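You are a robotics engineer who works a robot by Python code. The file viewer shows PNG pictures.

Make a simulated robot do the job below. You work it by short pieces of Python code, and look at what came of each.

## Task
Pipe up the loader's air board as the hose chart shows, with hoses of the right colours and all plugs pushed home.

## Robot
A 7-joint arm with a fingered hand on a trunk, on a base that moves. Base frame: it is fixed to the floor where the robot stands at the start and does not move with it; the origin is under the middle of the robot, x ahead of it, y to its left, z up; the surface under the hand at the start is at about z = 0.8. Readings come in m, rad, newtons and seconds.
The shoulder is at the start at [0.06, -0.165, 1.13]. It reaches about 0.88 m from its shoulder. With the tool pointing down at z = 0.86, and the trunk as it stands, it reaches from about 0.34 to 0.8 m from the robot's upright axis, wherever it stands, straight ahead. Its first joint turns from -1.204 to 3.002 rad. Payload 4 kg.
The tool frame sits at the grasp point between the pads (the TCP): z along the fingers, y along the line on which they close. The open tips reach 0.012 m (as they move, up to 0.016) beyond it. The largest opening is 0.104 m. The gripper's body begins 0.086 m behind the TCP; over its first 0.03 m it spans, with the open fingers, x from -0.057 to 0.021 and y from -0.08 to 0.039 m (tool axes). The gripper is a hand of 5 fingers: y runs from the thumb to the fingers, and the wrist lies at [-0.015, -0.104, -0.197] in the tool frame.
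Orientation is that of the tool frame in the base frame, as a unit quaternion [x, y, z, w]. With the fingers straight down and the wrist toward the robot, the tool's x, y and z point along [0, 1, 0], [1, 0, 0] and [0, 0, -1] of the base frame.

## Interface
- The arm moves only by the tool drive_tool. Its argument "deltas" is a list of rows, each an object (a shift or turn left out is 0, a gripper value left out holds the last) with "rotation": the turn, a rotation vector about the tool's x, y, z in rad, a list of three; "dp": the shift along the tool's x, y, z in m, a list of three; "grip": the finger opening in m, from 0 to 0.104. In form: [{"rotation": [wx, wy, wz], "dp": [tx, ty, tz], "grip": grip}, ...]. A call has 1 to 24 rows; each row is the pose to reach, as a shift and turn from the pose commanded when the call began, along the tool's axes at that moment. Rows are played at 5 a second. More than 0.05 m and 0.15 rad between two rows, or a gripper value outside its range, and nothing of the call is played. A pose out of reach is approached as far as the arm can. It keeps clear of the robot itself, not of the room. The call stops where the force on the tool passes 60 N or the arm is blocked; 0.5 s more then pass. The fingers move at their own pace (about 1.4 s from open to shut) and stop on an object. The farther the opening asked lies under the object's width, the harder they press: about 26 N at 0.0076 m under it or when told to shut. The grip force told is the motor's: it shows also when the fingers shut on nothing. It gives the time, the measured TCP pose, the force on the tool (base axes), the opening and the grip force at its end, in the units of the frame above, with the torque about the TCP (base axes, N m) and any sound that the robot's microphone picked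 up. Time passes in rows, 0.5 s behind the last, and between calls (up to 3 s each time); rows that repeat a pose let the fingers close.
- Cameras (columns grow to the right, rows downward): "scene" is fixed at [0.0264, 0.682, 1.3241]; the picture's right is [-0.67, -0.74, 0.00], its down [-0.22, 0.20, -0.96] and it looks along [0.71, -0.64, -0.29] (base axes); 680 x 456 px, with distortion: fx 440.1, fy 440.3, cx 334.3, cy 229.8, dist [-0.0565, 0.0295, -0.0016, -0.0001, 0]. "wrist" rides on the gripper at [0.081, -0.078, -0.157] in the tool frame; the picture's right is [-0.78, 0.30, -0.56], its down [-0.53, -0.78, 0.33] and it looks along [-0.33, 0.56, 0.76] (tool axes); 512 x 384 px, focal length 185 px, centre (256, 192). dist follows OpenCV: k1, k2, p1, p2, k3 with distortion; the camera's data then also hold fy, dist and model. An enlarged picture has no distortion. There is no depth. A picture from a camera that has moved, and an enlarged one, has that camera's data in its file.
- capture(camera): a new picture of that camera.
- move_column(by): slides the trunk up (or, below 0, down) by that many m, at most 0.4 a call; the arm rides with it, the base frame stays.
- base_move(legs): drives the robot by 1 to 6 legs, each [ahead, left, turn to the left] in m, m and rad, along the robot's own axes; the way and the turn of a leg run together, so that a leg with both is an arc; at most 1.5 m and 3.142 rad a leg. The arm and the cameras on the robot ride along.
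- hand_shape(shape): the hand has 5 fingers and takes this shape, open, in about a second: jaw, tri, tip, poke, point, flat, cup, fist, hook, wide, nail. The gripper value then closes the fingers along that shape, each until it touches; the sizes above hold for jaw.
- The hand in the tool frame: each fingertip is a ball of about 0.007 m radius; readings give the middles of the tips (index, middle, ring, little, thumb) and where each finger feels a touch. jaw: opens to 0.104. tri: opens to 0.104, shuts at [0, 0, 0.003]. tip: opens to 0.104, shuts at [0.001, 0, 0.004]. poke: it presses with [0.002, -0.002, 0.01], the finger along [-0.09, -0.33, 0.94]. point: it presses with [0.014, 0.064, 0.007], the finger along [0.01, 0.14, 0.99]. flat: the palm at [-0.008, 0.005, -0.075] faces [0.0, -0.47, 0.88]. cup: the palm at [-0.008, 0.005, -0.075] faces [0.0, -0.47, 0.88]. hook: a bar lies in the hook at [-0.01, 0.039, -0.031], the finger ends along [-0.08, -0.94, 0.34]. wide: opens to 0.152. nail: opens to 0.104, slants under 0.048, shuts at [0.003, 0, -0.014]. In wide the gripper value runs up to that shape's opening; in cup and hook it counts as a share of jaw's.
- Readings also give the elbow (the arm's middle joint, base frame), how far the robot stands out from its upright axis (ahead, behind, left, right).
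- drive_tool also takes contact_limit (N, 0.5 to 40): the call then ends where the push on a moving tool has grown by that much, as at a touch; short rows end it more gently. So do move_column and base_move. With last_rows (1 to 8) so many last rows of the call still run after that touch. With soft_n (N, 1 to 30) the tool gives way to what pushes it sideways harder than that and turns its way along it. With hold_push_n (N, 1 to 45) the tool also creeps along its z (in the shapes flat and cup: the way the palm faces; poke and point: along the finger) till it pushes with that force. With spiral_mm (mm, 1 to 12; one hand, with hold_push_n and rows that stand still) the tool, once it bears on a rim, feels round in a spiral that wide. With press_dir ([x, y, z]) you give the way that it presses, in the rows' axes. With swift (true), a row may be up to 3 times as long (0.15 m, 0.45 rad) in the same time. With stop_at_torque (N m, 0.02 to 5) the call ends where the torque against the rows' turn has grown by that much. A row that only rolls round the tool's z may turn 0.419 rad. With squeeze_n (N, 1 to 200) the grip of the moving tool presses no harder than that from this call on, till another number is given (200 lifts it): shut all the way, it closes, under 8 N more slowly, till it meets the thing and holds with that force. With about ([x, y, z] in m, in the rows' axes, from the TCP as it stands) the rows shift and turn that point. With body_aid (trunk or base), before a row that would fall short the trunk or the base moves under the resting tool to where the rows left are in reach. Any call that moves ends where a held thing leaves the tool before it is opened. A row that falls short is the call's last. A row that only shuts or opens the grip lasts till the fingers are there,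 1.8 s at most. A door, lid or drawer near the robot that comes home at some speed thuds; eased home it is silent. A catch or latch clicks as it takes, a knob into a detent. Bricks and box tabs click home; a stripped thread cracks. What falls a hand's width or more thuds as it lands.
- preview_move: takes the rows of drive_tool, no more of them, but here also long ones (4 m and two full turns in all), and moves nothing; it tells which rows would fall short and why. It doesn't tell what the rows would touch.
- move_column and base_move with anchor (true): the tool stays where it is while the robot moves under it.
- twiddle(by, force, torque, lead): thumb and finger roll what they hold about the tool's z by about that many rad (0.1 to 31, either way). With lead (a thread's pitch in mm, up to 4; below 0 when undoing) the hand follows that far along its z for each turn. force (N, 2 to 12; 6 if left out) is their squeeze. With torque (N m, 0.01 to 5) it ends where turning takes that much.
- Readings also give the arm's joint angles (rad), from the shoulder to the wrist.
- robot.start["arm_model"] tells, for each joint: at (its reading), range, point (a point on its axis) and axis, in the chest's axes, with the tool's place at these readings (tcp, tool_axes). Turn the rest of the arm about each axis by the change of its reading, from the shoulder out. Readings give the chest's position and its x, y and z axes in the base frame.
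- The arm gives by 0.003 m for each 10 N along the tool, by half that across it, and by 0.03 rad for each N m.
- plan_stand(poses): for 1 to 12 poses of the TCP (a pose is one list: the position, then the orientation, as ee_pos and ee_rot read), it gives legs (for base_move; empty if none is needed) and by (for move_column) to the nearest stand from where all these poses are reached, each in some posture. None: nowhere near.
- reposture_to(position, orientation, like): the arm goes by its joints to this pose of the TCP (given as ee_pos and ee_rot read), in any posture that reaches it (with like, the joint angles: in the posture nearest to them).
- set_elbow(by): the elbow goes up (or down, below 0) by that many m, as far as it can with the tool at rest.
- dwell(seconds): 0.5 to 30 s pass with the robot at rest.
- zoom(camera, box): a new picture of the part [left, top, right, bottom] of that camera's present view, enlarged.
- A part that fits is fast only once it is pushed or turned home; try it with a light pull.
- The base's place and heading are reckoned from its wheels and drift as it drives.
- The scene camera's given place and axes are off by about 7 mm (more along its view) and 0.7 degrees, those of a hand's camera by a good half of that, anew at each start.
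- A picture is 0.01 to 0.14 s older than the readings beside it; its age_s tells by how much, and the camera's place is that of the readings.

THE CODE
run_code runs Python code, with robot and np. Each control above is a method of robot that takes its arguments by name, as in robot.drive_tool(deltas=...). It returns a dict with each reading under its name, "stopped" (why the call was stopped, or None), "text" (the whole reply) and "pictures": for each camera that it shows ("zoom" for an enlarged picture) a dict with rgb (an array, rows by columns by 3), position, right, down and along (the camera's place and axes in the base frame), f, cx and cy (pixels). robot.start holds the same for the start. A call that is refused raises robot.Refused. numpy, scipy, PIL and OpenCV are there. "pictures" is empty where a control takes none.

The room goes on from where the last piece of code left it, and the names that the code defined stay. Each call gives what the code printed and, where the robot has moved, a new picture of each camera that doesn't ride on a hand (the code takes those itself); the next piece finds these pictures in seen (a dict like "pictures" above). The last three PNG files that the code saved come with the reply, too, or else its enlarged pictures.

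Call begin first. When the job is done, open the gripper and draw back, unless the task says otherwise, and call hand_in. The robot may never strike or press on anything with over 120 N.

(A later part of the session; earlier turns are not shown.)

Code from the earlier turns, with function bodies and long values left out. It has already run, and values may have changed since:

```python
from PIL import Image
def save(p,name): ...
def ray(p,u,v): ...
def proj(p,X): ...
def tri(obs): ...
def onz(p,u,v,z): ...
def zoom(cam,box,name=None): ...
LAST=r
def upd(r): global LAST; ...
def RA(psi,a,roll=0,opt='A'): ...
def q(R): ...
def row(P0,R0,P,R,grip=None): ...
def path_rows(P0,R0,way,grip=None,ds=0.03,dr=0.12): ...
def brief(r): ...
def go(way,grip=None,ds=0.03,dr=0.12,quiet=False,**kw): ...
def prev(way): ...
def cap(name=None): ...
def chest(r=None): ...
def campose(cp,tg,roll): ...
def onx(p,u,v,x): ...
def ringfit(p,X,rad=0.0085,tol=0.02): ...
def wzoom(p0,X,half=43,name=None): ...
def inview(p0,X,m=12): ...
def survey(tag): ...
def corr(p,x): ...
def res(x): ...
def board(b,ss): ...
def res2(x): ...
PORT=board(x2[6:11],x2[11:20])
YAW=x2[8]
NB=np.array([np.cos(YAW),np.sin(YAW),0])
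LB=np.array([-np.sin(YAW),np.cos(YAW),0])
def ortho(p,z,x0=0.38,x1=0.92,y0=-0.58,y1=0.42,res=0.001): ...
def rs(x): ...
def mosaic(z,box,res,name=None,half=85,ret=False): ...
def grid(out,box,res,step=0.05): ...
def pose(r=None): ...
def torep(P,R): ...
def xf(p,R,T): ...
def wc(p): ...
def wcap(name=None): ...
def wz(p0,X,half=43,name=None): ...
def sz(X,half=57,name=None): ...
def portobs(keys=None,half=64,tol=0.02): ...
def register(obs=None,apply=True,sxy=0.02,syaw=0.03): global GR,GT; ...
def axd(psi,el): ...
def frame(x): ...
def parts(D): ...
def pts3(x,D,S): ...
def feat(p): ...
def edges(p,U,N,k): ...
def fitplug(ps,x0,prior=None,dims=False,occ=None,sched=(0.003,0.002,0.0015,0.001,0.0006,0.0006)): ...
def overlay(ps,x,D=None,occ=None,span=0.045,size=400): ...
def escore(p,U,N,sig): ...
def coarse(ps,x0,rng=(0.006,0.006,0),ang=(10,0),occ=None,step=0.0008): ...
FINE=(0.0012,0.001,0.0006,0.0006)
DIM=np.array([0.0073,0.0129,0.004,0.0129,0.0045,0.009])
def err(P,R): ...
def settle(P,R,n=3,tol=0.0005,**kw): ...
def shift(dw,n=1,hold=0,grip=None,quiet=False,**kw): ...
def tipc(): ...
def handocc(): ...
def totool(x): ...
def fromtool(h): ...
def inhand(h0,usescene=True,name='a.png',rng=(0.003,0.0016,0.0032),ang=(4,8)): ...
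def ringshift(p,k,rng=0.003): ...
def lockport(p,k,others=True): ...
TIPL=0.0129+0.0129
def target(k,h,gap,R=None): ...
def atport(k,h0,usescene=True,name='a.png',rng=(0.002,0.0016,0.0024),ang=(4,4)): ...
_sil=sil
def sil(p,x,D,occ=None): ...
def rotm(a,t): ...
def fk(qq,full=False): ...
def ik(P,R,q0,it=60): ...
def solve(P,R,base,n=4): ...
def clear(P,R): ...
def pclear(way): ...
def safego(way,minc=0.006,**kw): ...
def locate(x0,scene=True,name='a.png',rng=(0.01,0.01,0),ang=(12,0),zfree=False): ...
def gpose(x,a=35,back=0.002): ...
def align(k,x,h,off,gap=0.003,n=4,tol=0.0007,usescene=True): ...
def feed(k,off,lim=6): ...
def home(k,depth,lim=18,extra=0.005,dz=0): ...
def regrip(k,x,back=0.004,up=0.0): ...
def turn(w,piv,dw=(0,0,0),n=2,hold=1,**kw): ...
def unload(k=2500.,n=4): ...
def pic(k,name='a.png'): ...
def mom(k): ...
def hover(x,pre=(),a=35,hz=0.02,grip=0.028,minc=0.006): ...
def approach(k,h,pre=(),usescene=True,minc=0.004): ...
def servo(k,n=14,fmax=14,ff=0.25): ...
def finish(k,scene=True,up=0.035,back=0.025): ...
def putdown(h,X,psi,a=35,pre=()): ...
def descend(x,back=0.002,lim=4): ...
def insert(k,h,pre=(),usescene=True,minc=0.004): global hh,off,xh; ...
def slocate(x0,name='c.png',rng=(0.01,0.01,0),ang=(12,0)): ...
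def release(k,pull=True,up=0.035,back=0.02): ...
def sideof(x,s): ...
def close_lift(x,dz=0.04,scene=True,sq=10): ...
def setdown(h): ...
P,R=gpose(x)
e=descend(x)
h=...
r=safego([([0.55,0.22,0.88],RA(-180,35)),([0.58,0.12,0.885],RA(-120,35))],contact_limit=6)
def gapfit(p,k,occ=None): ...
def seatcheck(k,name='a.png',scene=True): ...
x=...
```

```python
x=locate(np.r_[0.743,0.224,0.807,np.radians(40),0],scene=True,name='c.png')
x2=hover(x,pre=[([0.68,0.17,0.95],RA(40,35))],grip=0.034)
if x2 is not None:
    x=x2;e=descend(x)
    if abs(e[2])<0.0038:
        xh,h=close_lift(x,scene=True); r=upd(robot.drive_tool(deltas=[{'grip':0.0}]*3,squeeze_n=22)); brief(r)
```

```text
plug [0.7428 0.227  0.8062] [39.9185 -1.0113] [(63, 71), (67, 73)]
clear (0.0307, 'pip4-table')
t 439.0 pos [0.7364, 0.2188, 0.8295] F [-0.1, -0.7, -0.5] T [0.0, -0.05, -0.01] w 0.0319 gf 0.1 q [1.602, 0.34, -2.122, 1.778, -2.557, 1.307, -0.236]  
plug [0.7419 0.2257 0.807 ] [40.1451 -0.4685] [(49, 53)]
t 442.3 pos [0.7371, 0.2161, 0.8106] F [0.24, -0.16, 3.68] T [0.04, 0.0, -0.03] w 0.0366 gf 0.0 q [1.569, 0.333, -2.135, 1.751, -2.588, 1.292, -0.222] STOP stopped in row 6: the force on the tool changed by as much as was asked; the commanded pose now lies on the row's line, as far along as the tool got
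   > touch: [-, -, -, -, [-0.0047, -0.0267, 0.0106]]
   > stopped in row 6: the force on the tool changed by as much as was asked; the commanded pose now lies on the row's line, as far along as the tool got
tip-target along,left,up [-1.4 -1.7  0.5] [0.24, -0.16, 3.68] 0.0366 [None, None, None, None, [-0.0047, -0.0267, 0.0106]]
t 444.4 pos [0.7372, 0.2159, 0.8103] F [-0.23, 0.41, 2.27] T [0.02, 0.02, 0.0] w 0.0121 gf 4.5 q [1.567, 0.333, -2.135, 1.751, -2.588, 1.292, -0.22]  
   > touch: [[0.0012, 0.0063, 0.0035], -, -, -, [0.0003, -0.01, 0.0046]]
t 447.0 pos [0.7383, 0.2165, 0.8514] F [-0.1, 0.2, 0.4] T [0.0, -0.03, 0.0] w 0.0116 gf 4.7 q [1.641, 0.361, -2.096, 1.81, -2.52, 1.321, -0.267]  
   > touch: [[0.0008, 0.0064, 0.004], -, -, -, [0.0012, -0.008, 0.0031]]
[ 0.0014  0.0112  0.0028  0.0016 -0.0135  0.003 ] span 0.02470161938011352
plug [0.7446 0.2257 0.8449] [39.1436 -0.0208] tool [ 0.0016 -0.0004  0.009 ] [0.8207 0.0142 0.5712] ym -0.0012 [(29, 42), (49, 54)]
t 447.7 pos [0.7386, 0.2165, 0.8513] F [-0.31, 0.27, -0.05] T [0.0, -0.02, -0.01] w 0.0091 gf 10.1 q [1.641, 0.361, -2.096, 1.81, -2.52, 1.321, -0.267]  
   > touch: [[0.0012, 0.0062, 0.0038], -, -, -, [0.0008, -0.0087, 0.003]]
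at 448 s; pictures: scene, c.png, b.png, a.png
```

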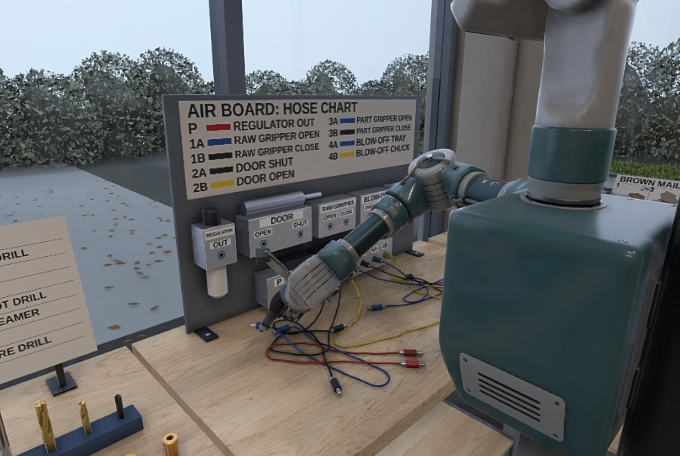

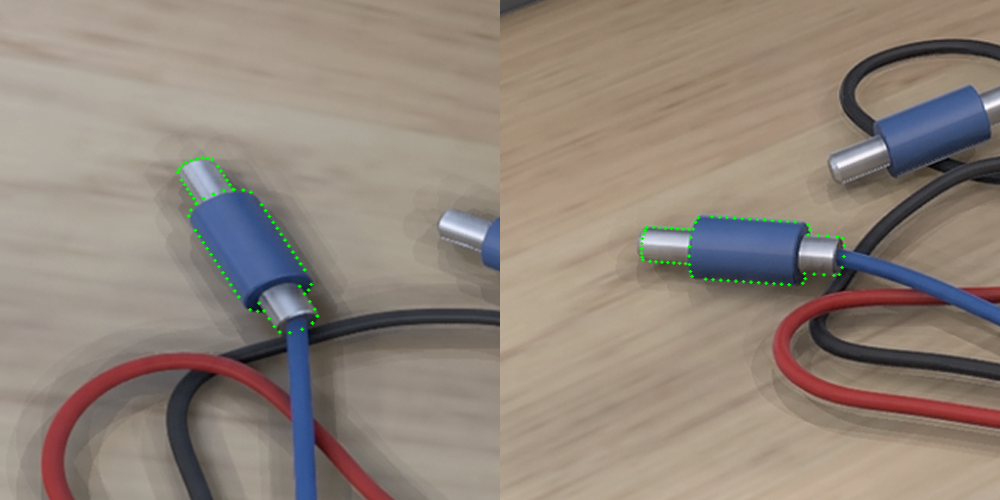

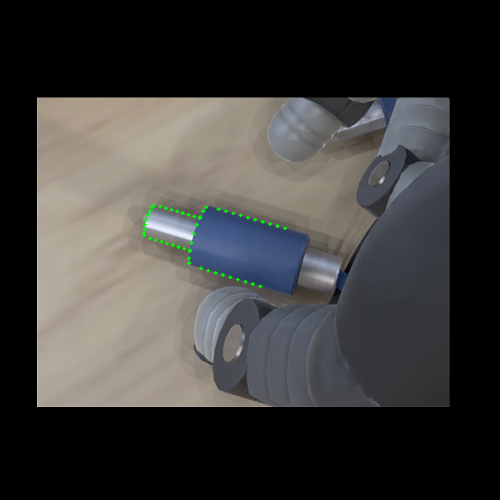

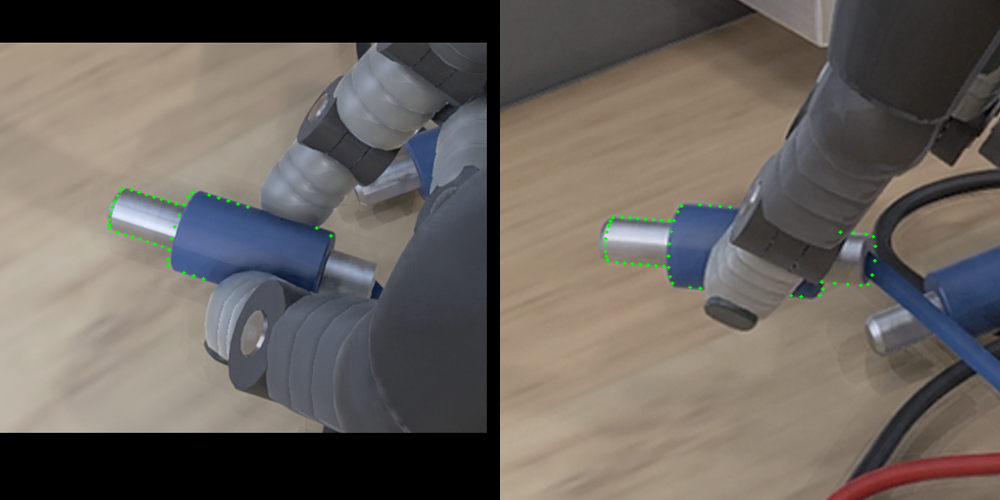

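```python
sn=insert('1A',h,pre=[([0.73,0.19,0.885],RA(25,35)),([0.74,0.08,0.885],RA(0,35))])
if sn: finish('1A')
```

```text
clear (0.0492, 'pip-1B')
t 456.0 pos [0.7632, 0.055, 0.8669] F [-0.8, 0.5, 0.4] T [0.02, 0.01, 0.01] w 0.0095 gf 9.4 q [1.632, 0.51, -2.037, 1.689, -2.306, 1.604, -0.077]  
   > touch: [[0.0014, 0.0055, 0.004], -, -, -, [-0.0002, -0.0081, 0.004]]
plug [0.7706 0.06   0.861 ] [4.0455 0.7808] tool [ 0.0012 -0.      0.008 ] [ 0.8273 -0.0299  0.561 ] ym -0.0024 [(36, 44), (29, 40)]
clear (0.0225, 'pip-1B')
  ring [('1A', [-0.7, -1.1], 0.43)]
  ring [('P', [0.1, 0.0], 0.66), ('1A', [-0.2, 0.1], 0.42)]
1A tip (in,left,up) mm [-8.4  0.3 -0.4] yaw,el [-3.1 -1.3] tool [ 0.0021 -0.0026  0.0075] [0.8179 0.0197 0.5751] ym -0.0024 [(40, 45), (29, 36)]
  ring [('1A', [1.4, -2.1], 0.46)]
  ring [('P', [0.2, 0.1], 0.62), ('1A', [-0.1, 0.2], 0.41)]
1A tip (in,left,up) mm [-4.1  0.6  0.4] yaw,el [-0.   0.4] tool [ 0.003  -0.003   0.0083] [0.8184 0.0234 0.5742] ym -0.0024 [(43, 49), (33, 40)]
clear (0.0188, 'pip-1B') (0.017, 'pip-1B')
t 462.4 pos [0.8139, 0.0546, 0.8574] F [-1.5, -0.5, 0.3] T [0.04, -0.01, 0.01] w 0.0086 gf 22.5 q [1.618, 0.431, -2.051, 1.471, -2.293, 1.494, -0.169] STOP stopped in row 11: the force on the tool changed by as much as was asked; the commanded pose now lies on the row's line, as far along as the tool got
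   > touch: [[0.0011, 0.0054, 0.0047], -, -, -, [-0.0006, -0.0079, 0.0046]]
   > stopped in row 11: the force on the tool changed by as much as was asked; the commanded pose now lies on the row's line, as far along as the tool got
tip depth by arm 5.7
  ring [('1A', [0.7, -0.6], 0.3)]
  ring [('P', [0.1, 0.1], 0.62), ('1A', [-0.3, 0.1], 0.2)]
1A tip (in,left,up) mm [ 4.3 -0.8 -1.7] yaw,el [-2.7 -3.1] tool [ 0.0014 -0.0016  0.0081] [0.7798 0.07   0.6221] ym -0.0019 [(25, 25), (25, 29)]
0 F [-0.1 -1.   5. ] m [-0.03  0.13 -0.  ] d [3.  0.  3.1] gf 15.4 tips [ 2  7  2  1 -5  1]  
abort
at 463 s; pictures: scene, c.png, b.png, a.png
```

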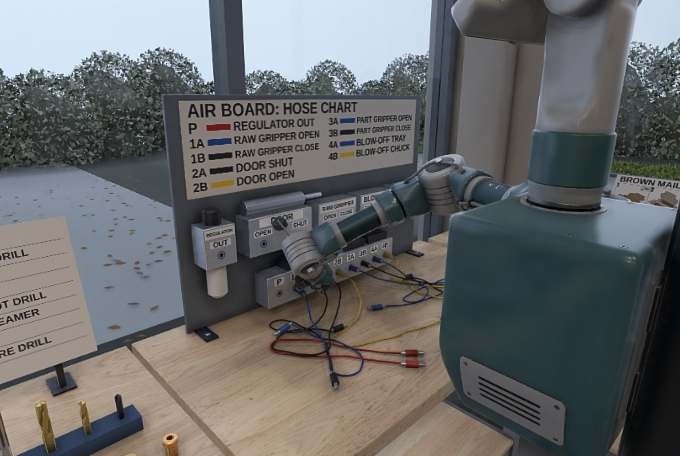

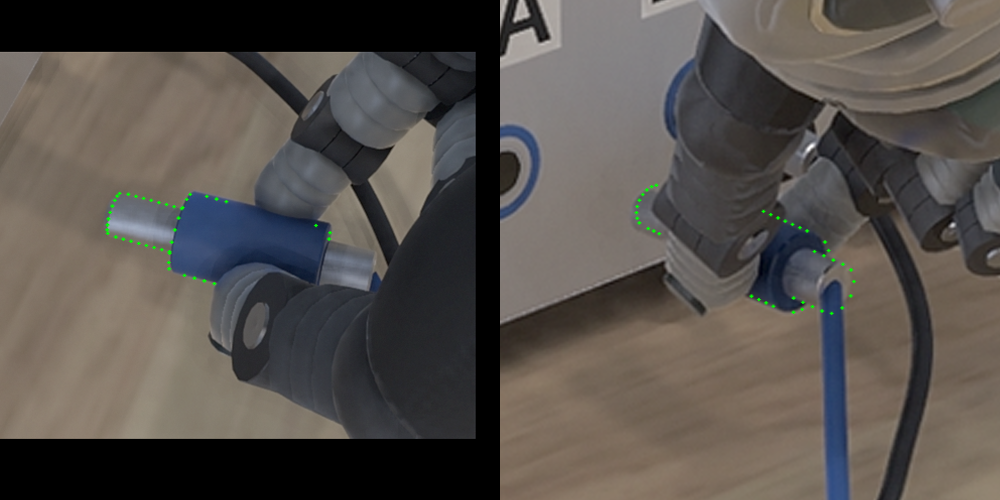

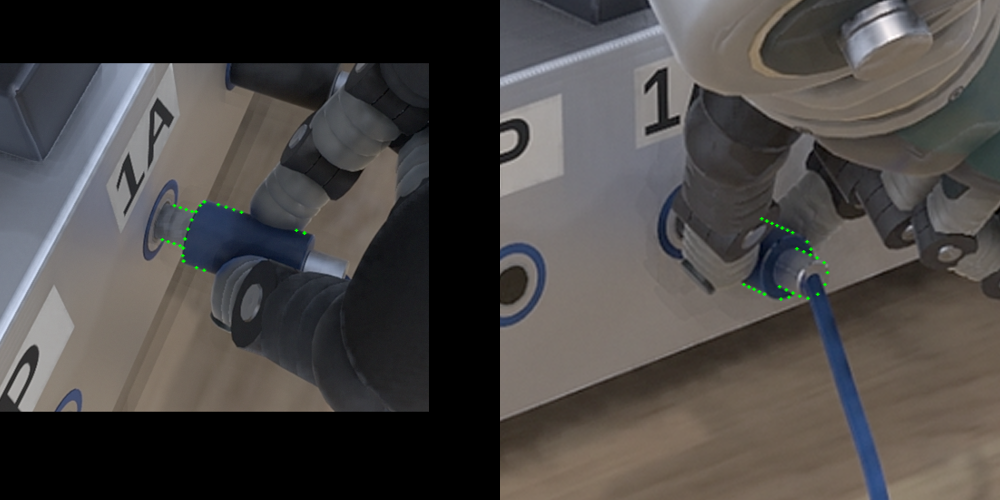

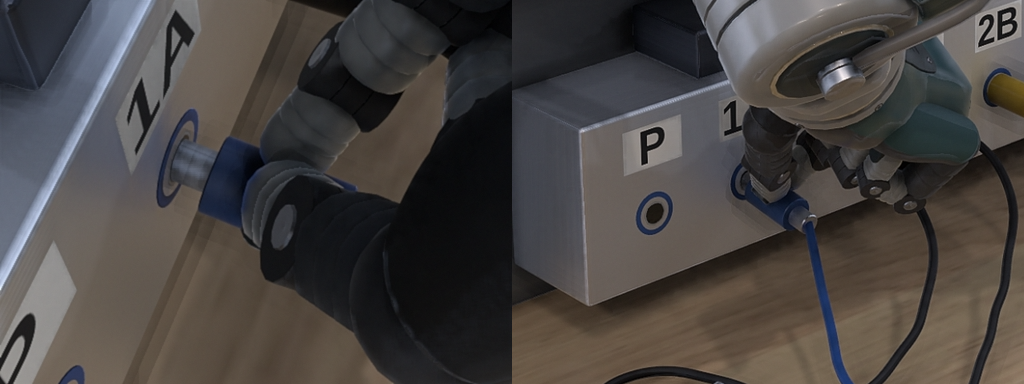

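```python
d=axd(YAW,np.radians(14));x0=np.r_[PORT['1A']+NB*0.003-d*TIPL,YAW,np.radians(14)]
def portfit(k,x0,name='b.png',rng=(0.003,0.003,0.003),ang=(8,8)):
    p0=wcap();mid=(x0[:3]+PORT[k])/2;ps=[lockport(wz(p0,mid,48),k),lockport(sz(mid,57),k)];occ=handocc()
    x=coarse(ps,x0,rng=rng,ang=ang,occ=occ);x=fitplug(ps,x,occ=occ,sched=FINE)
    tip=x[:3]+TIPL*axd(x[3],x[4])-PORT[k];print('tip',np.round(1000*np.array([tip@NB,tip@LB,tip[2]]),1),np.degrees([x[3]-YAW,x[4]]),fitplug.q,'tipc-plug',np.round(1000*(tipc()-x[:3]),1))
    Image.fromarray(overlay(ps,x,occ=occ,size=500,span=0.055)).save(name);return x
x=portfit('1A',x0)
shift([0,0,0],n=1,grip=0.028)
x=portfit('1A',x,'a.png')
```

```text
ring [('1A', [0.1, -1.6], 0.28)]
  ring [('P', [0.1, 0.0], 0.62), ('1A', [-0.2, 0.2], 0.23)]
tip [ 5.6 -0.1  0.3] [-1.1208  8.1921] [(25, 25), (38, 41)] tipc-plug [-2.2 -1.6  9. ]
t 465.5 pos [0.817, 0.0546, 0.8607] F [0.03, -0.31, 1.56] T [-0.03, -0.01, 0.01] w 0.0264 gf 0.1 q [1.62, 0.428, -2.047, 1.461, -2.292, 1.492, -0.175]  
  ring [('1A', [0.1, -1.9], 0.27)]
  ring [('P', [0.2, 0.1], 0.59)]
tip [5.5 0.1 0. ] [-0.6815  6.0062] [(39, 39), (36, 38)] tipc-plug [-1.8 -1.7  8.5]
at 465 s; pictures: scene, b.png, a.png
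```

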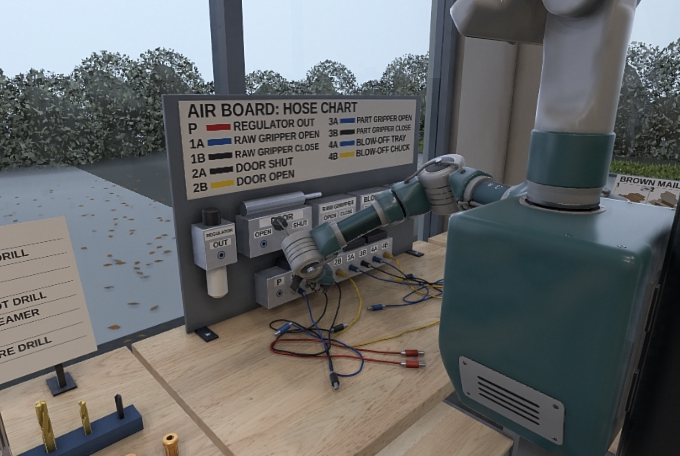

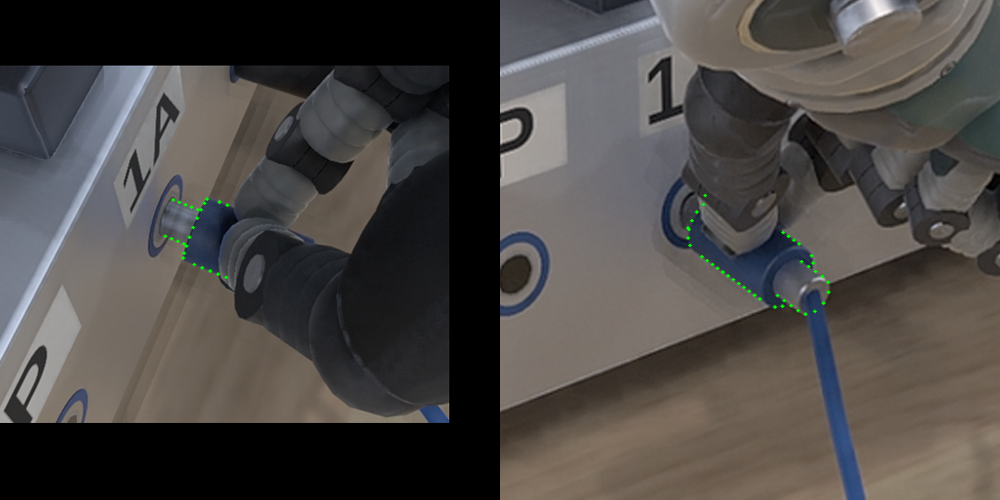

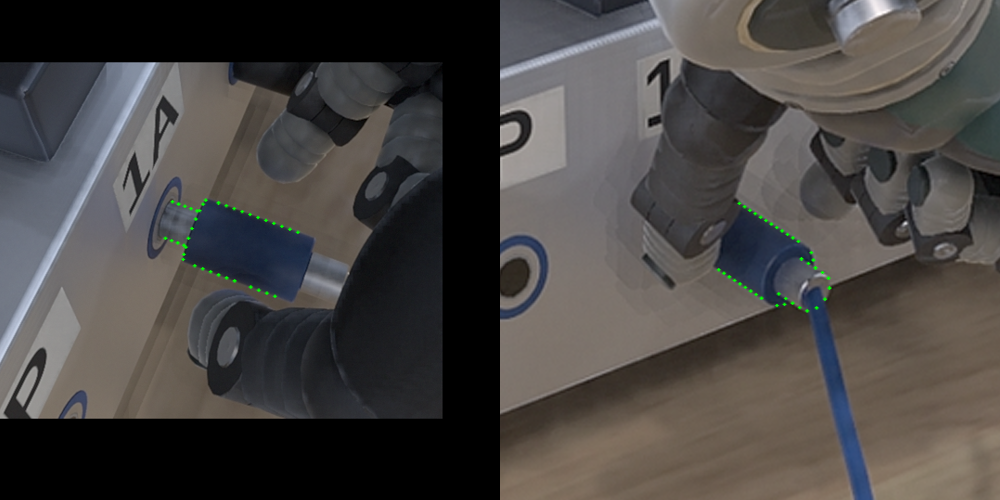

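```python
def regrip2(k,x,back=0.004,up=0.001):
    for i in range(3):
        e=x[:3]-axd(x[3],x[4])*back+[0,0,up]-tipc()
        if i and np.linalg.norm(e)<0.0018: break
        shift(e*(1 if i==0 else 0.8),n=3,hold=2,quiet=True,contact_limit=4)
        x=portfit(k,x,rng=(0.002,0.0016,0.0016),ang=(4,4))
    r=upd(robot.drive_tool(deltas=[{'grip':0.0}]*6,squeeze_n=200)); brief(r)
    shift([0,0,0.022*np.sin(x[4])]+LB*0.022*np.sin(x[3]-YAW),n=2,hold=2)
    return x
x=regrip2('1A',x)
sn=servo('1A');pic('1A')
if sn: finish('1A')
```

```text
ring [('1A', [1.3, -0.1], 0.31)]
  ring [('P', [0.2, 0.2], 0.59)]
tip [ 5.7 -0.6 -0.8] [-1.3104  4.8498] [(42, 44), (25, 28)] tipc-plug [-3.8  0.1 -3.3]
  ring [('1A', [0.3, -0.5], 0.29)]
  ring [('P', [0.2, 0.1], 0.59)]
tip [5.6 0.1 0.2] [-0.2675  6.5763] [(44, 44), (28, 30)] tipc-plug [-5.  -0.8  0.7]
t 470.2 pos [0.8139, 0.0551, 0.8531] F [-0.36, -0.75, 0.54] T [0.02, 0.0, -0.01] w 0.0083 gf 11.5 q [1.606, 0.424, -2.053, 1.464, -2.302, 1.491, -0.159]  
   > touch: [[0.0013, 0.0065, 0.0054], -, -, -, [-0.0017, -0.008, 0.0052]]
t 471.1 pos [0.8134, 0.0545, 0.8549] F [-0.25, -0.93, -0.38] T [0.01, 0.03, -0.03] w 0.0083 gf 11.9 q [1.611, 0.428, -2.051, 1.468, -2.299, 1.494, -0.162]  
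   > touch: [[0.0007, 0.0073, 0.0059], -, -, -, [-0.0014, -0.0081, 0.0038]]
0 F [-3.1 -1.4 -0.5] m [-0.02 -0.01 -0.02] d [ 2.3 -0.4  0.8] gf 26.2 tips [  1  11   4  -1 -12   2]  
1 F [-6.1 -2.4 -0.6] m [ 0.01  0.02 -0.01] d [ 3.5  1.8 -0.1] gf 25.8 tips [  1  11   4   0 -11   2]  
2 F [-8.  -2.9 -0.3] m [-0.03 -0.01 -0.06] d [3.3 1.  1.2] gf 26.1 tips [  1  11   4  -1 -11   2]  
3 F [-11.4  -5.2   0.7] m [ 0.01 -0.01  0.01] d [5.2 1.3 0.3] gf 26.5 tips [  1  11   4  -1 -11   2]  
4 F [-14.6  -4.8   1.7] m [ 0.02  0.03 -0.03] d [5.6 1.3 0.1] gf 26.6 tips [  1  11   4  -1 -11   2]  
5 F [-16.   -6.5   2.4] m [-0.    0.08  0.07] d [5.7 1.7 0.1] gf 25.8 tips [  1  11   4  -1 -11   2]  
6 F [-15.6  -5.8   1.5] m [-0.03  0.02 -0.01] d [5.  0.8 1.2] gf 25.4 tips [  1  11   4  -1 -11   2]  
7 F [-15.8  -5.1   1.3] m [ 0.    0.04 -0.01] d [5.2 0.7 1.3] gf 25.9 tips [  1  11   4  -1 -11   2]  
8 F [-15.4  -5.1   1.6] m [-0.03  0.05  0.03] d [5.1 0.7 1.3] gf 25.8 tips [  1  11   4   0 -10   2]  
9 F [-13.2  -4.5   0.5] m [0.01 0.01 0.  ] d [7.3 2.5 1.2] gf 25.9 tips [  1  11   4   0 -10   2]  
10 F [-12.5  -4.2   0.7] m [-0.    0.03  0.01] d [8.5 2.3 1.6] gf 25.4 tips [  1  11   4   0 -10   2] snap 
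final push [-14.3, -4.5, 1.2]
unloaded [1.45, -1.23, 0.03]
pull N 4.4 moved mm -0.4
t 489.4 pos [0.7948, 0.0553, 0.8905] F [0.4, 0.3, -0.7] T [-0.01, 0.02, -0.03] w 0.0295 gf 0.0 q [1.681, 0.476, -2.026, 1.59, -2.265, 1.566, -0.166]  
1A wrist gap mm -0.6 score 0.93 ring 0.12
1A scene gap mm 0.2 score 0.88 ring 0.03
at 489 s; pictures: scene, b.png, a.png, c.png
```

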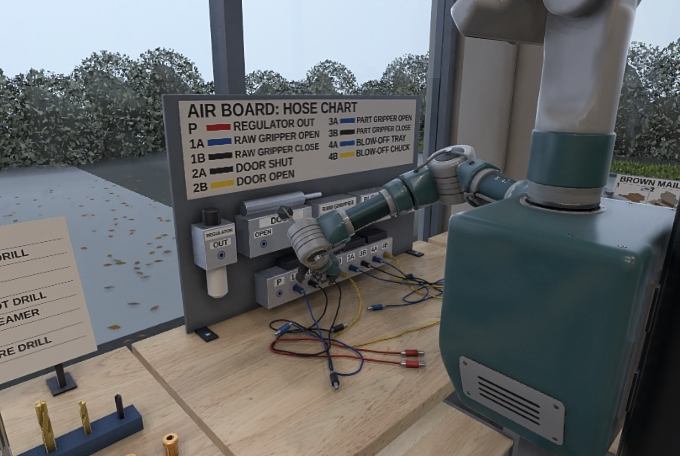

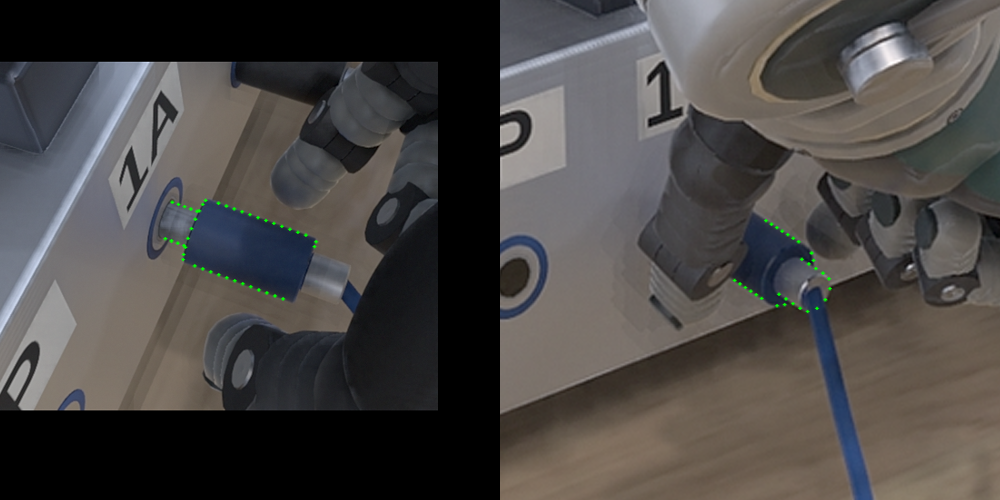

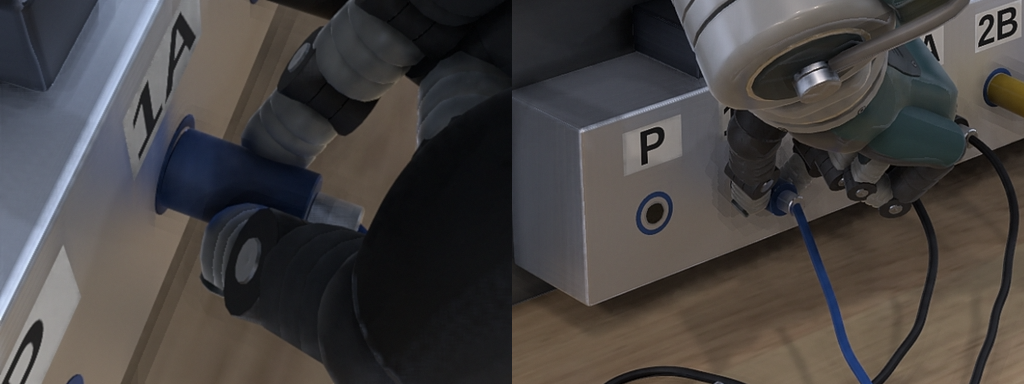

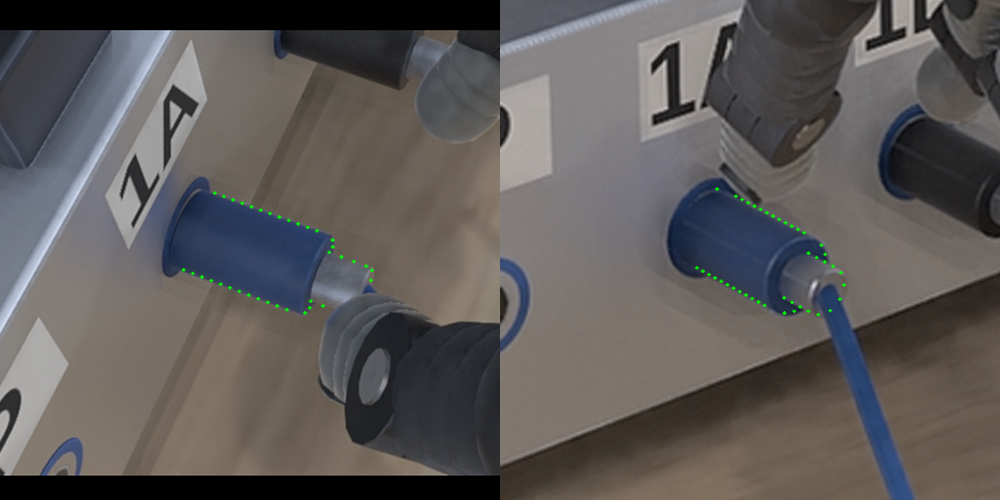

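```python
safego([([0.70,0.04,0.98],RA(10,35)),([0.59,0.03,1.04],RA(70,12))])
mosaic(0.807,(0.42,0.86,-0.15,0.42),0.0006,'a.png')
mosaic(0.807,(0.52,0.84,0.0,0.30),0.0003,'b.png',half=50)
zoom('scene',[250,280,430,400],'c.png')
```

```text
clear (0.0732, 'pip-face')
t 492.8 pos [0.5878, 0.0256, 1.0399] F [-0.7, 0.4, -0.7] T [0.02, 0.02, 0.04] w 0.0295 gf 0.1 q [2.246, 1.21, -1.988, 2.356, -1.895, 1.325, -1.546]
at 493 s; pictures: scene, a.png, b.png, c.png
```

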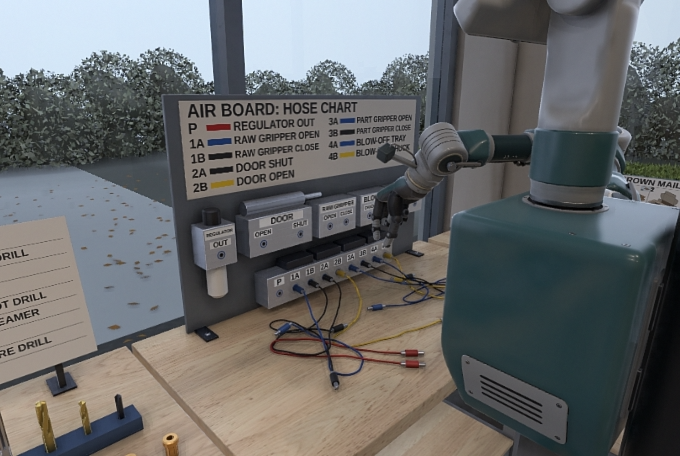

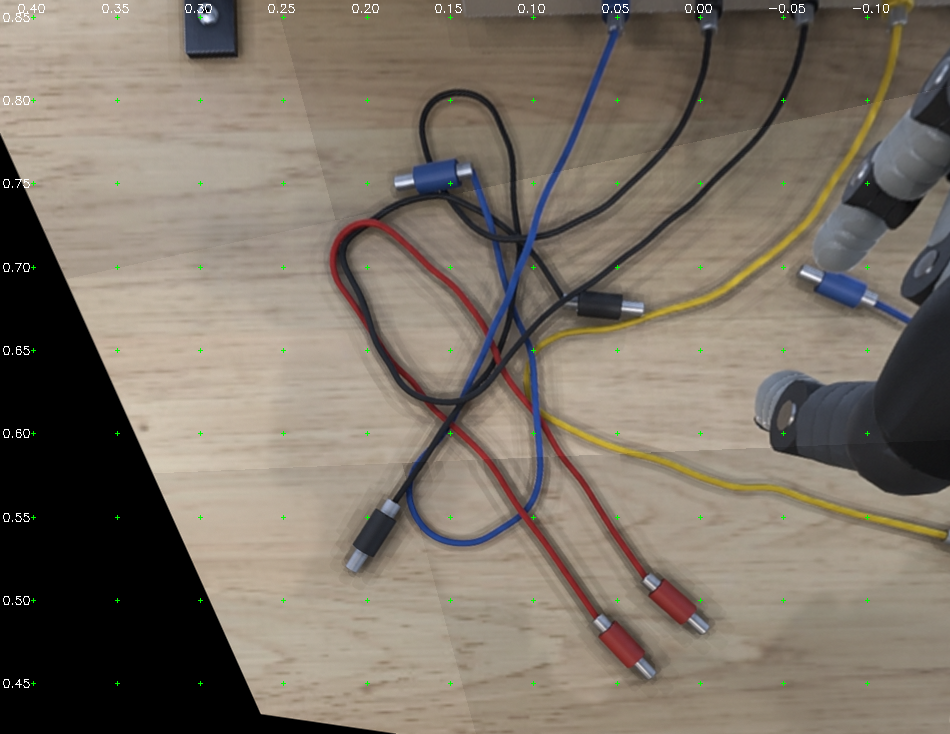

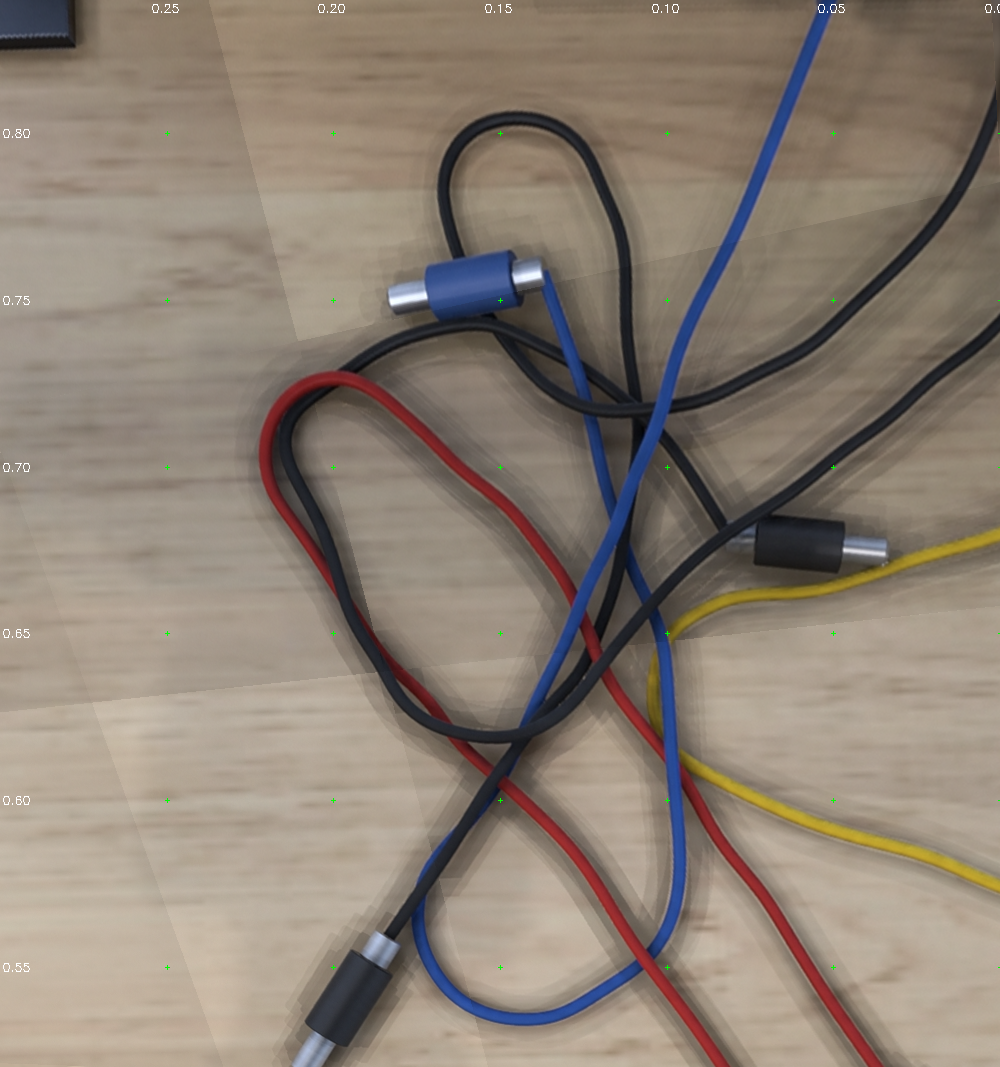

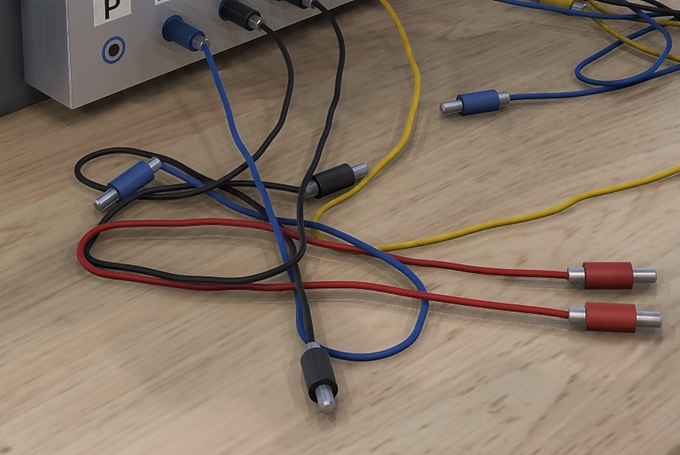

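```python
def pick(x,pre=(),scene=False,side=0,grip=0.034,a=35,minc=0.006):
    global xh,h,XL
    x2=hover(x,pre=pre,grip=grip,a=a,minc=minc)
    if x2 is None: return False
    XL=x2
    if fitplug.q[0][0]<0.75*fitplug.q[0][1] or abs(x2[3]-x[3])>0.15: print('check fit');return False
    return grab(x2,scene,side)
def grab(x,scene=False,side=0):
    global xh,h
    xs=sideof(x,side)
    if side: shift(xs[:3]-0.002*axd(x[3],0)+[0,0,0.02]-tipc(),n=2,hold=1,quiet=True)
    e=descend(xs)
    if abs(e[2])>0.004: print('too high');return False
    xh,h=close_lift(x,scene=scene); r=upd(robot.drive_tool(deltas=[{'grip':0.0}]*3,squeeze_n=20)); print('gf',r['grip_force'],'u',h[0][0]*0.574-h[0][2]*0.819)
    return True
x=locate(np.r_[0.498,0.013,0.807,np.radians(-132),0],scene=True,name='c.png')
safego([([0.57,0.03,1.0],RA(0,25)),([0.54,0.03,0.96],RA(-70,30))])
ok=pick(x)
```

```text
plug [0.5012 0.0211 0.8064] [-131.7408    0.22  ] [(70, 75), (62, 75)]
clear (0.1664, 'pip4-table')
t 497.6 pos [0.5385, 0.0268, 0.9599] F [0.3, 0.4, 0.0] T [-0.02, 0.03, -0.03] w 0.0295 gf 0.0 q [2.065, 0.44, -2.25, 1.885, -1.044, 1.827, 0.997]  
clear (0.0309, 'pip4-table')
t 500.5 pos [0.5008, 0.0186, 0.828] F [1.2, -0.6, 0.6] T [0.01, 0.0, 0.02] w 0.0335 gf 0.0 q [1.672, 0.658, -2.218, 1.58, -0.82, 1.574, 1.599]  
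plug [0.502  0.0225 0.807 ] [-131.6246   -0.1173] [(53, 53)]
t 503.7 pos [0.5041, 0.0203, 0.8124] F [0.2, -0.3, 0.8] T [-0.02, -0.02, 0.0] w 0.0346 gf 0.1 q [1.66, 0.642, -2.22, 1.56, -0.819, 1.569, 1.592] STOP stopped in row 5: the force on the tool changed by as much as was asked; the commanded pose now lies on the row's line, as far along as the tool got
   > touch: [-, -, -, -, [-0.005, -0.0272, 0.012]]
   > stopped in row 5: the force on the tool changed by as much as was asked; the commanded pose now lies on the row's line, as far along as the tool got
tip-target along,left,up [-0.1  1.8  2.2] [1.4, 0.58, 3.87] 0.0345 [None, None, None, None, [-0.0049, -0.0272, 0.0106]]
t 506.6 pos [0.5021, 0.0221, 0.8111] F [0.74, -0.5, 3.31] T [-0.04, -0.04, 0.0] w 0.0108 gf 10.5 q [1.658, 0.642, -2.22, 1.559, -0.82, 1.567, 1.592]  
   > touch: [[0.0008, 0.0047, 0.004], -, -, -, [0.0007, -0.0101, 0.0051]]
t 509.2 pos [0.5037, 0.0198, 0.8517] F [0.0, 0.2, 1.1] T [0.03, -0.01, 0.03] w 0.0115 gf 4.1 q [1.735, 0.675, -2.197, 1.613, -0.789, 1.623, 1.63]  
   > touch: [[0.0009, 0.0065, 0.0045], -, -, -, [0.0003, -0.0084, 0.0028]]
[ 0.0009  0.0106  0.0036  0.0018 -0.0142  0.0032] span 0.024819548746905132
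plug [0.5035 0.0201 0.8472] [-134.2035    2.6108] tool [ 0.0011 -0.0011  0.0062] [0.8489 0.0424 0.5269] ym -0.0018 [(40, 46)]
gf 9.7 u -0.004426510491519932
at 510 s; pictures: scene, c.png, b.png, a.png
```

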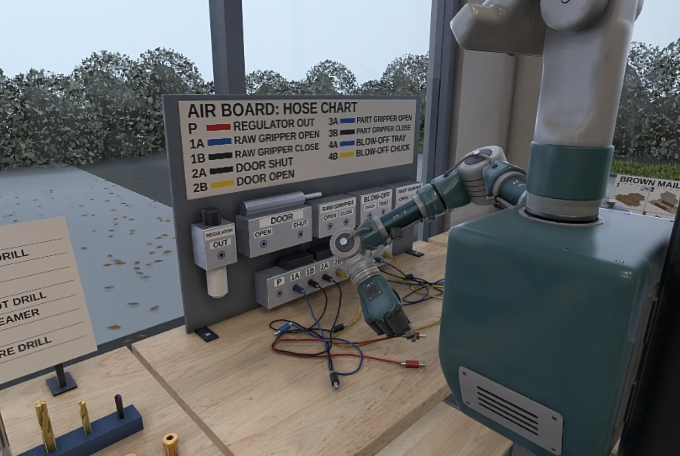

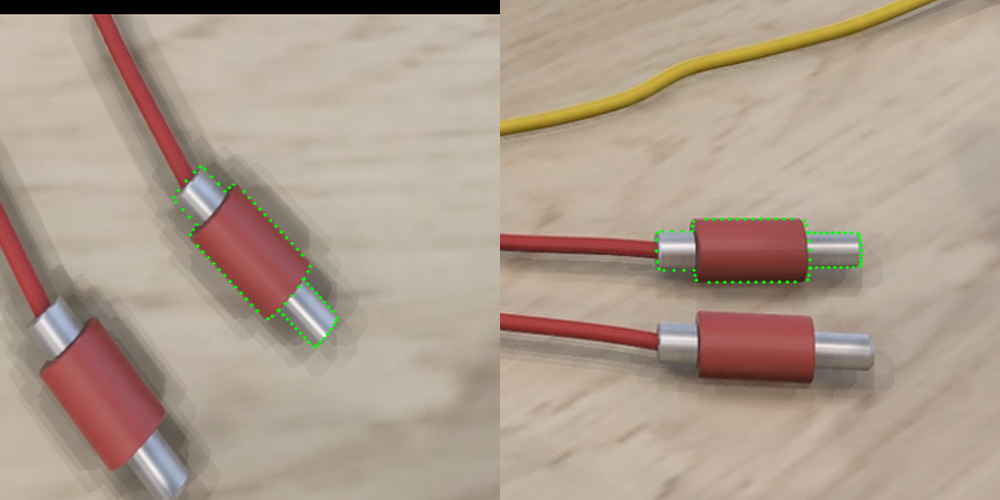

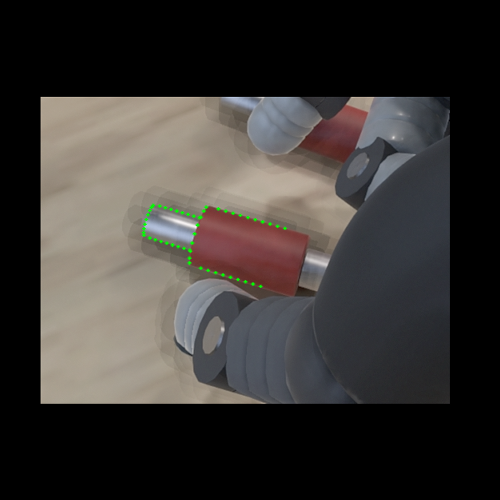

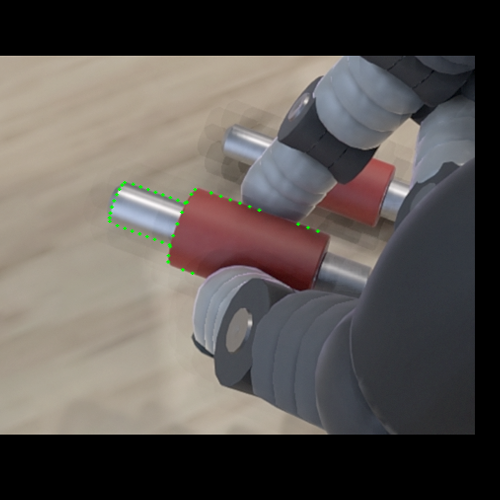

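```python
res_=approach('P',h,pre=[([0.56,0.0,0.88],RA(-90,35)),([0.65,0.04,0.90],RA(-35,35)),([0.72,0.10,0.89],RA(0,35))])
if res_: xh,hh,off=res_
```

```text
clear (0.0448, 'pip-1A')
t 522.9 pos [0.7646, 0.1037, 0.8656] F [0.1, 0.3, 0.0] T [0.01, 0.0, -0.02] w 0.0093 gf 9.7 q [1.82, 0.293, -2.248, 1.625, -2.035, 1.475, -0.01]  
   > touch: [[0.0013, 0.0049, 0.0041], -, -, -, [0.0022, -0.0091, 0.003]]
plug [0.7702 0.1118 0.86  ] [-3.038  -1.2452] tool [ 0.0004 -0.0031  0.0069] [0.8277 0.1182 0.5485] ym -0.0022 [(28, 42), (28, 36)]
clear (0.0179, 'pip-1A')
  ring [('P', [0.1, -0.7], 0.54)]
  ring [('P', [-0.1, 0.0], 0.49)]
P tip (in,left,up) mm [-9.3  2.2  0.6] yaw,el [3.9 2. ] tool [ 0.0001 -0.0025  0.0056] [0.856  0.0508 0.5144] ym -0.0028 [(36, 40), (35, 40)]
  ring [('P', [1.2, -1.5], 0.41)]
  ring [('P', [-0.2, 0.2], 0.37)]
P tip (in,left,up) mm [-6.1  0.6  0.4] yaw,el [0.6 0.7] tool [ 0.0013 -0.0022  0.0074] [0.8615 0.038  0.5063] ym -0.0028 [(35, 41), (29, 36)]
clear (0.0195, 'pip-1A') (0.0186, 'pip-1A')
at 526 s; pictures: scene, c.png, a.png
```

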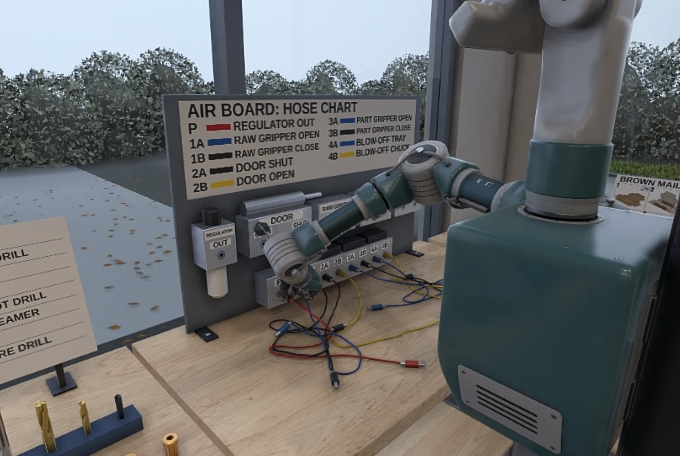

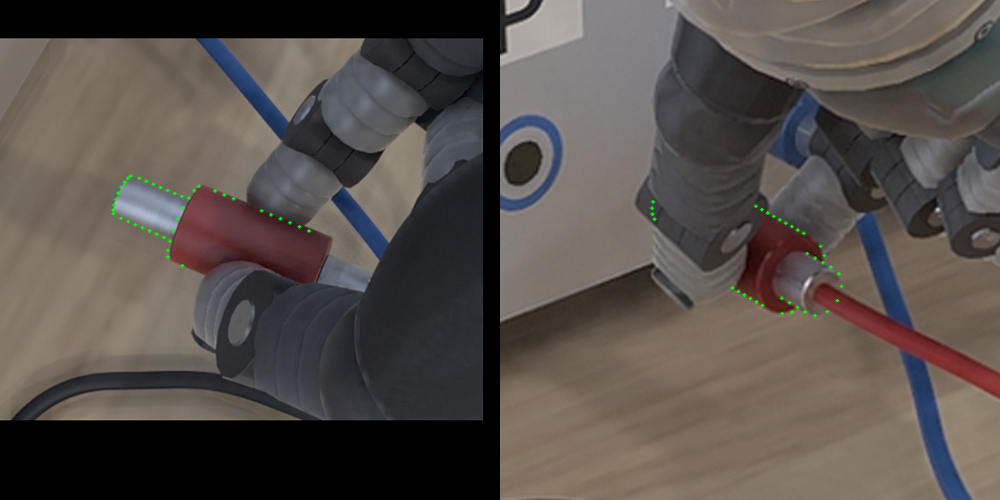

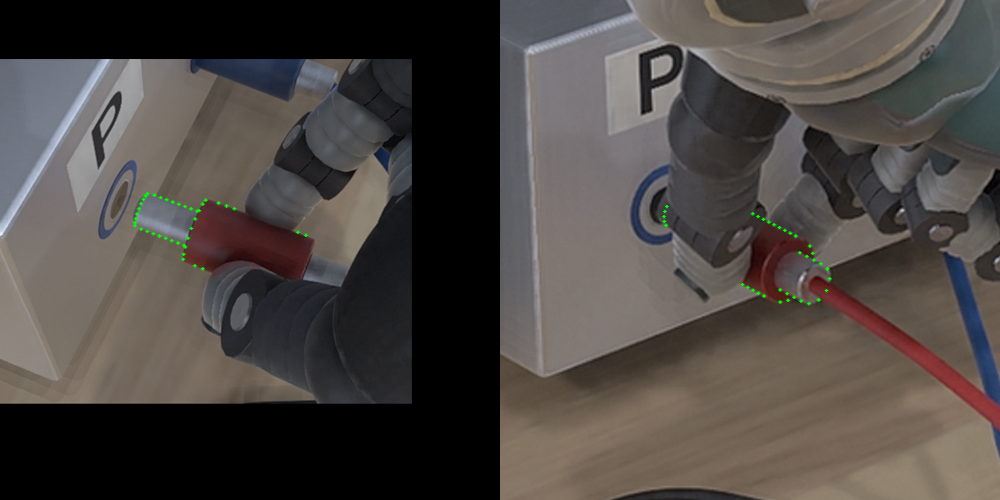

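```python
def seat(k,usescene=True):
    global xh,hh,off
    feed(k,off,lim=5)
    xh,hh,off=atport(k,hh,usescene,rng=(0.003,0.0016,0.0016),ang=(0,0),name='b.png')
    if off[0]<0.002: print('not in');return False
    sn=servo(k); pic(k)
    if sn: finish(k,scene=usescene)
    return sn
sn=seat('P')
```

```text
t 529.1 pos [0.816, 0.1031, 0.8562] F [1.3, 0.2, -0.5] T [0.01, 0.03, -0.02] w 0.0091 gf 19.3 q [1.726, 0.264, -2.18, 1.389, -2.063, 1.433, -0.188] STOP stopped in row 11: the force on the tool changed by as much as was asked; the commanded pose now lies on the row's line, as far along as the tool got
   > touch: [[0.0016, 0.0051, 0.0047], -, -, -, [0.0017, -0.009, 0.0033]]
   > stopped in row 11: the force on the tool changed by as much as was asked; the commanded pose now lies on the row's line, as far along as the tool got
tip depth by arm 6.5
  ring [('P', [0.6, -2.4], 0.23)]
no ring
P tip (in,left,up) mm [ 5.1 -0.7 -1.8] yaw,el [-2.5 -2.8] tool [ 0.0006 -0.0031  0.006 ] [0.8258 0.0936 0.5561] ym -0.0028 [(24, 24), (29, 33)]
0 F [-2.2 -0.3 -0.2] m [-0.01 -0.01 -0.01] d [0.4 0.4 0.3] gf 13.2 tips [  2  10   4   2 -14   4]  
1 F [-3.  -2.4  0.5] m [ 0.02 -0.01  0.03] d [2.1 1.7 0.8] gf 19.7 tips [  1   9   4   2 -14   3]  
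2 F [-5.1 -1.5  1.5] m [-0.04  0.01  0.05] d [2.6 1.7 1. ] gf 20.2 tips [  1   9   4   1 -13   2]  
3 F [-9.1 -1.7  2.1] m [ 0.01 -0.01 -0.04] d [4.9 1.1 0.5] gf 19.4 tips [  1   9   4   1 -13   2]  
4 F [-12.   -2.8   3.6] m [-0.01  0.04  0.02] d [4.9 1.3 1.2] gf 20.2 tips [  1   9   4   4 -11   1]  
5 F [-14.7  -4.3   3.3] m [-0.05  0.02  0.02] d [5.1 2.4 2. ] gf 20.5 tips [  0  10   4   2 -11   3]  
6 F [-14.1  -4.2   3.4] m [0.03 0.02 0.03] d [5.2 2.4 2. ] gf 20.1 tips [  0  10   4   2 -11   3]  
7 F [-14.4  -3.8   3.1] m [ 0.02 -0.02  0.04] d [5.6 2.2 2.2] gf 19.3 tips [  2  10   4   2 -11   3]  
8 F [-14.5  -3.3   2.9] m [0.02 0.01 0.04] d [6.1 2.8 2.7] gf 20.2 tips [  2  10   4   2 -11   3]  
9 F [-14.4  -3.1   2.6] m [-0.01 -0.03  0.03] d [6.1 2.8 2.7] gf 19.4 tips [  2  10   4   2 -11   3]  
10 F [-10.4  -2.3   2.4] m [ 0.05 -0.05 -0.03] d [10.   0.2  1.2] gf 20.2 tips [  1   9   3   2 -12   3] snap 
final push [-11.9, -3.6, 3.7]
unloaded [0.31, 0.13, 2.45]
t 546.2 pos [0.8011, 0.1008, 0.8975] F [-0.2, 0.1, 1.0] T [-0.01, -0.01, 0.02] w 0.0253 gf 0.1 q [1.81, 0.311, -2.152, 1.497, -2.03, 1.491, -0.197]  
P wrist gap mm 0.0 score 0.94 ring 0.31
P scene gap mm 1.0 score 0.92 ring 0.37
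at 546 s; pictures: scene, b.png, a.png, c.png
```

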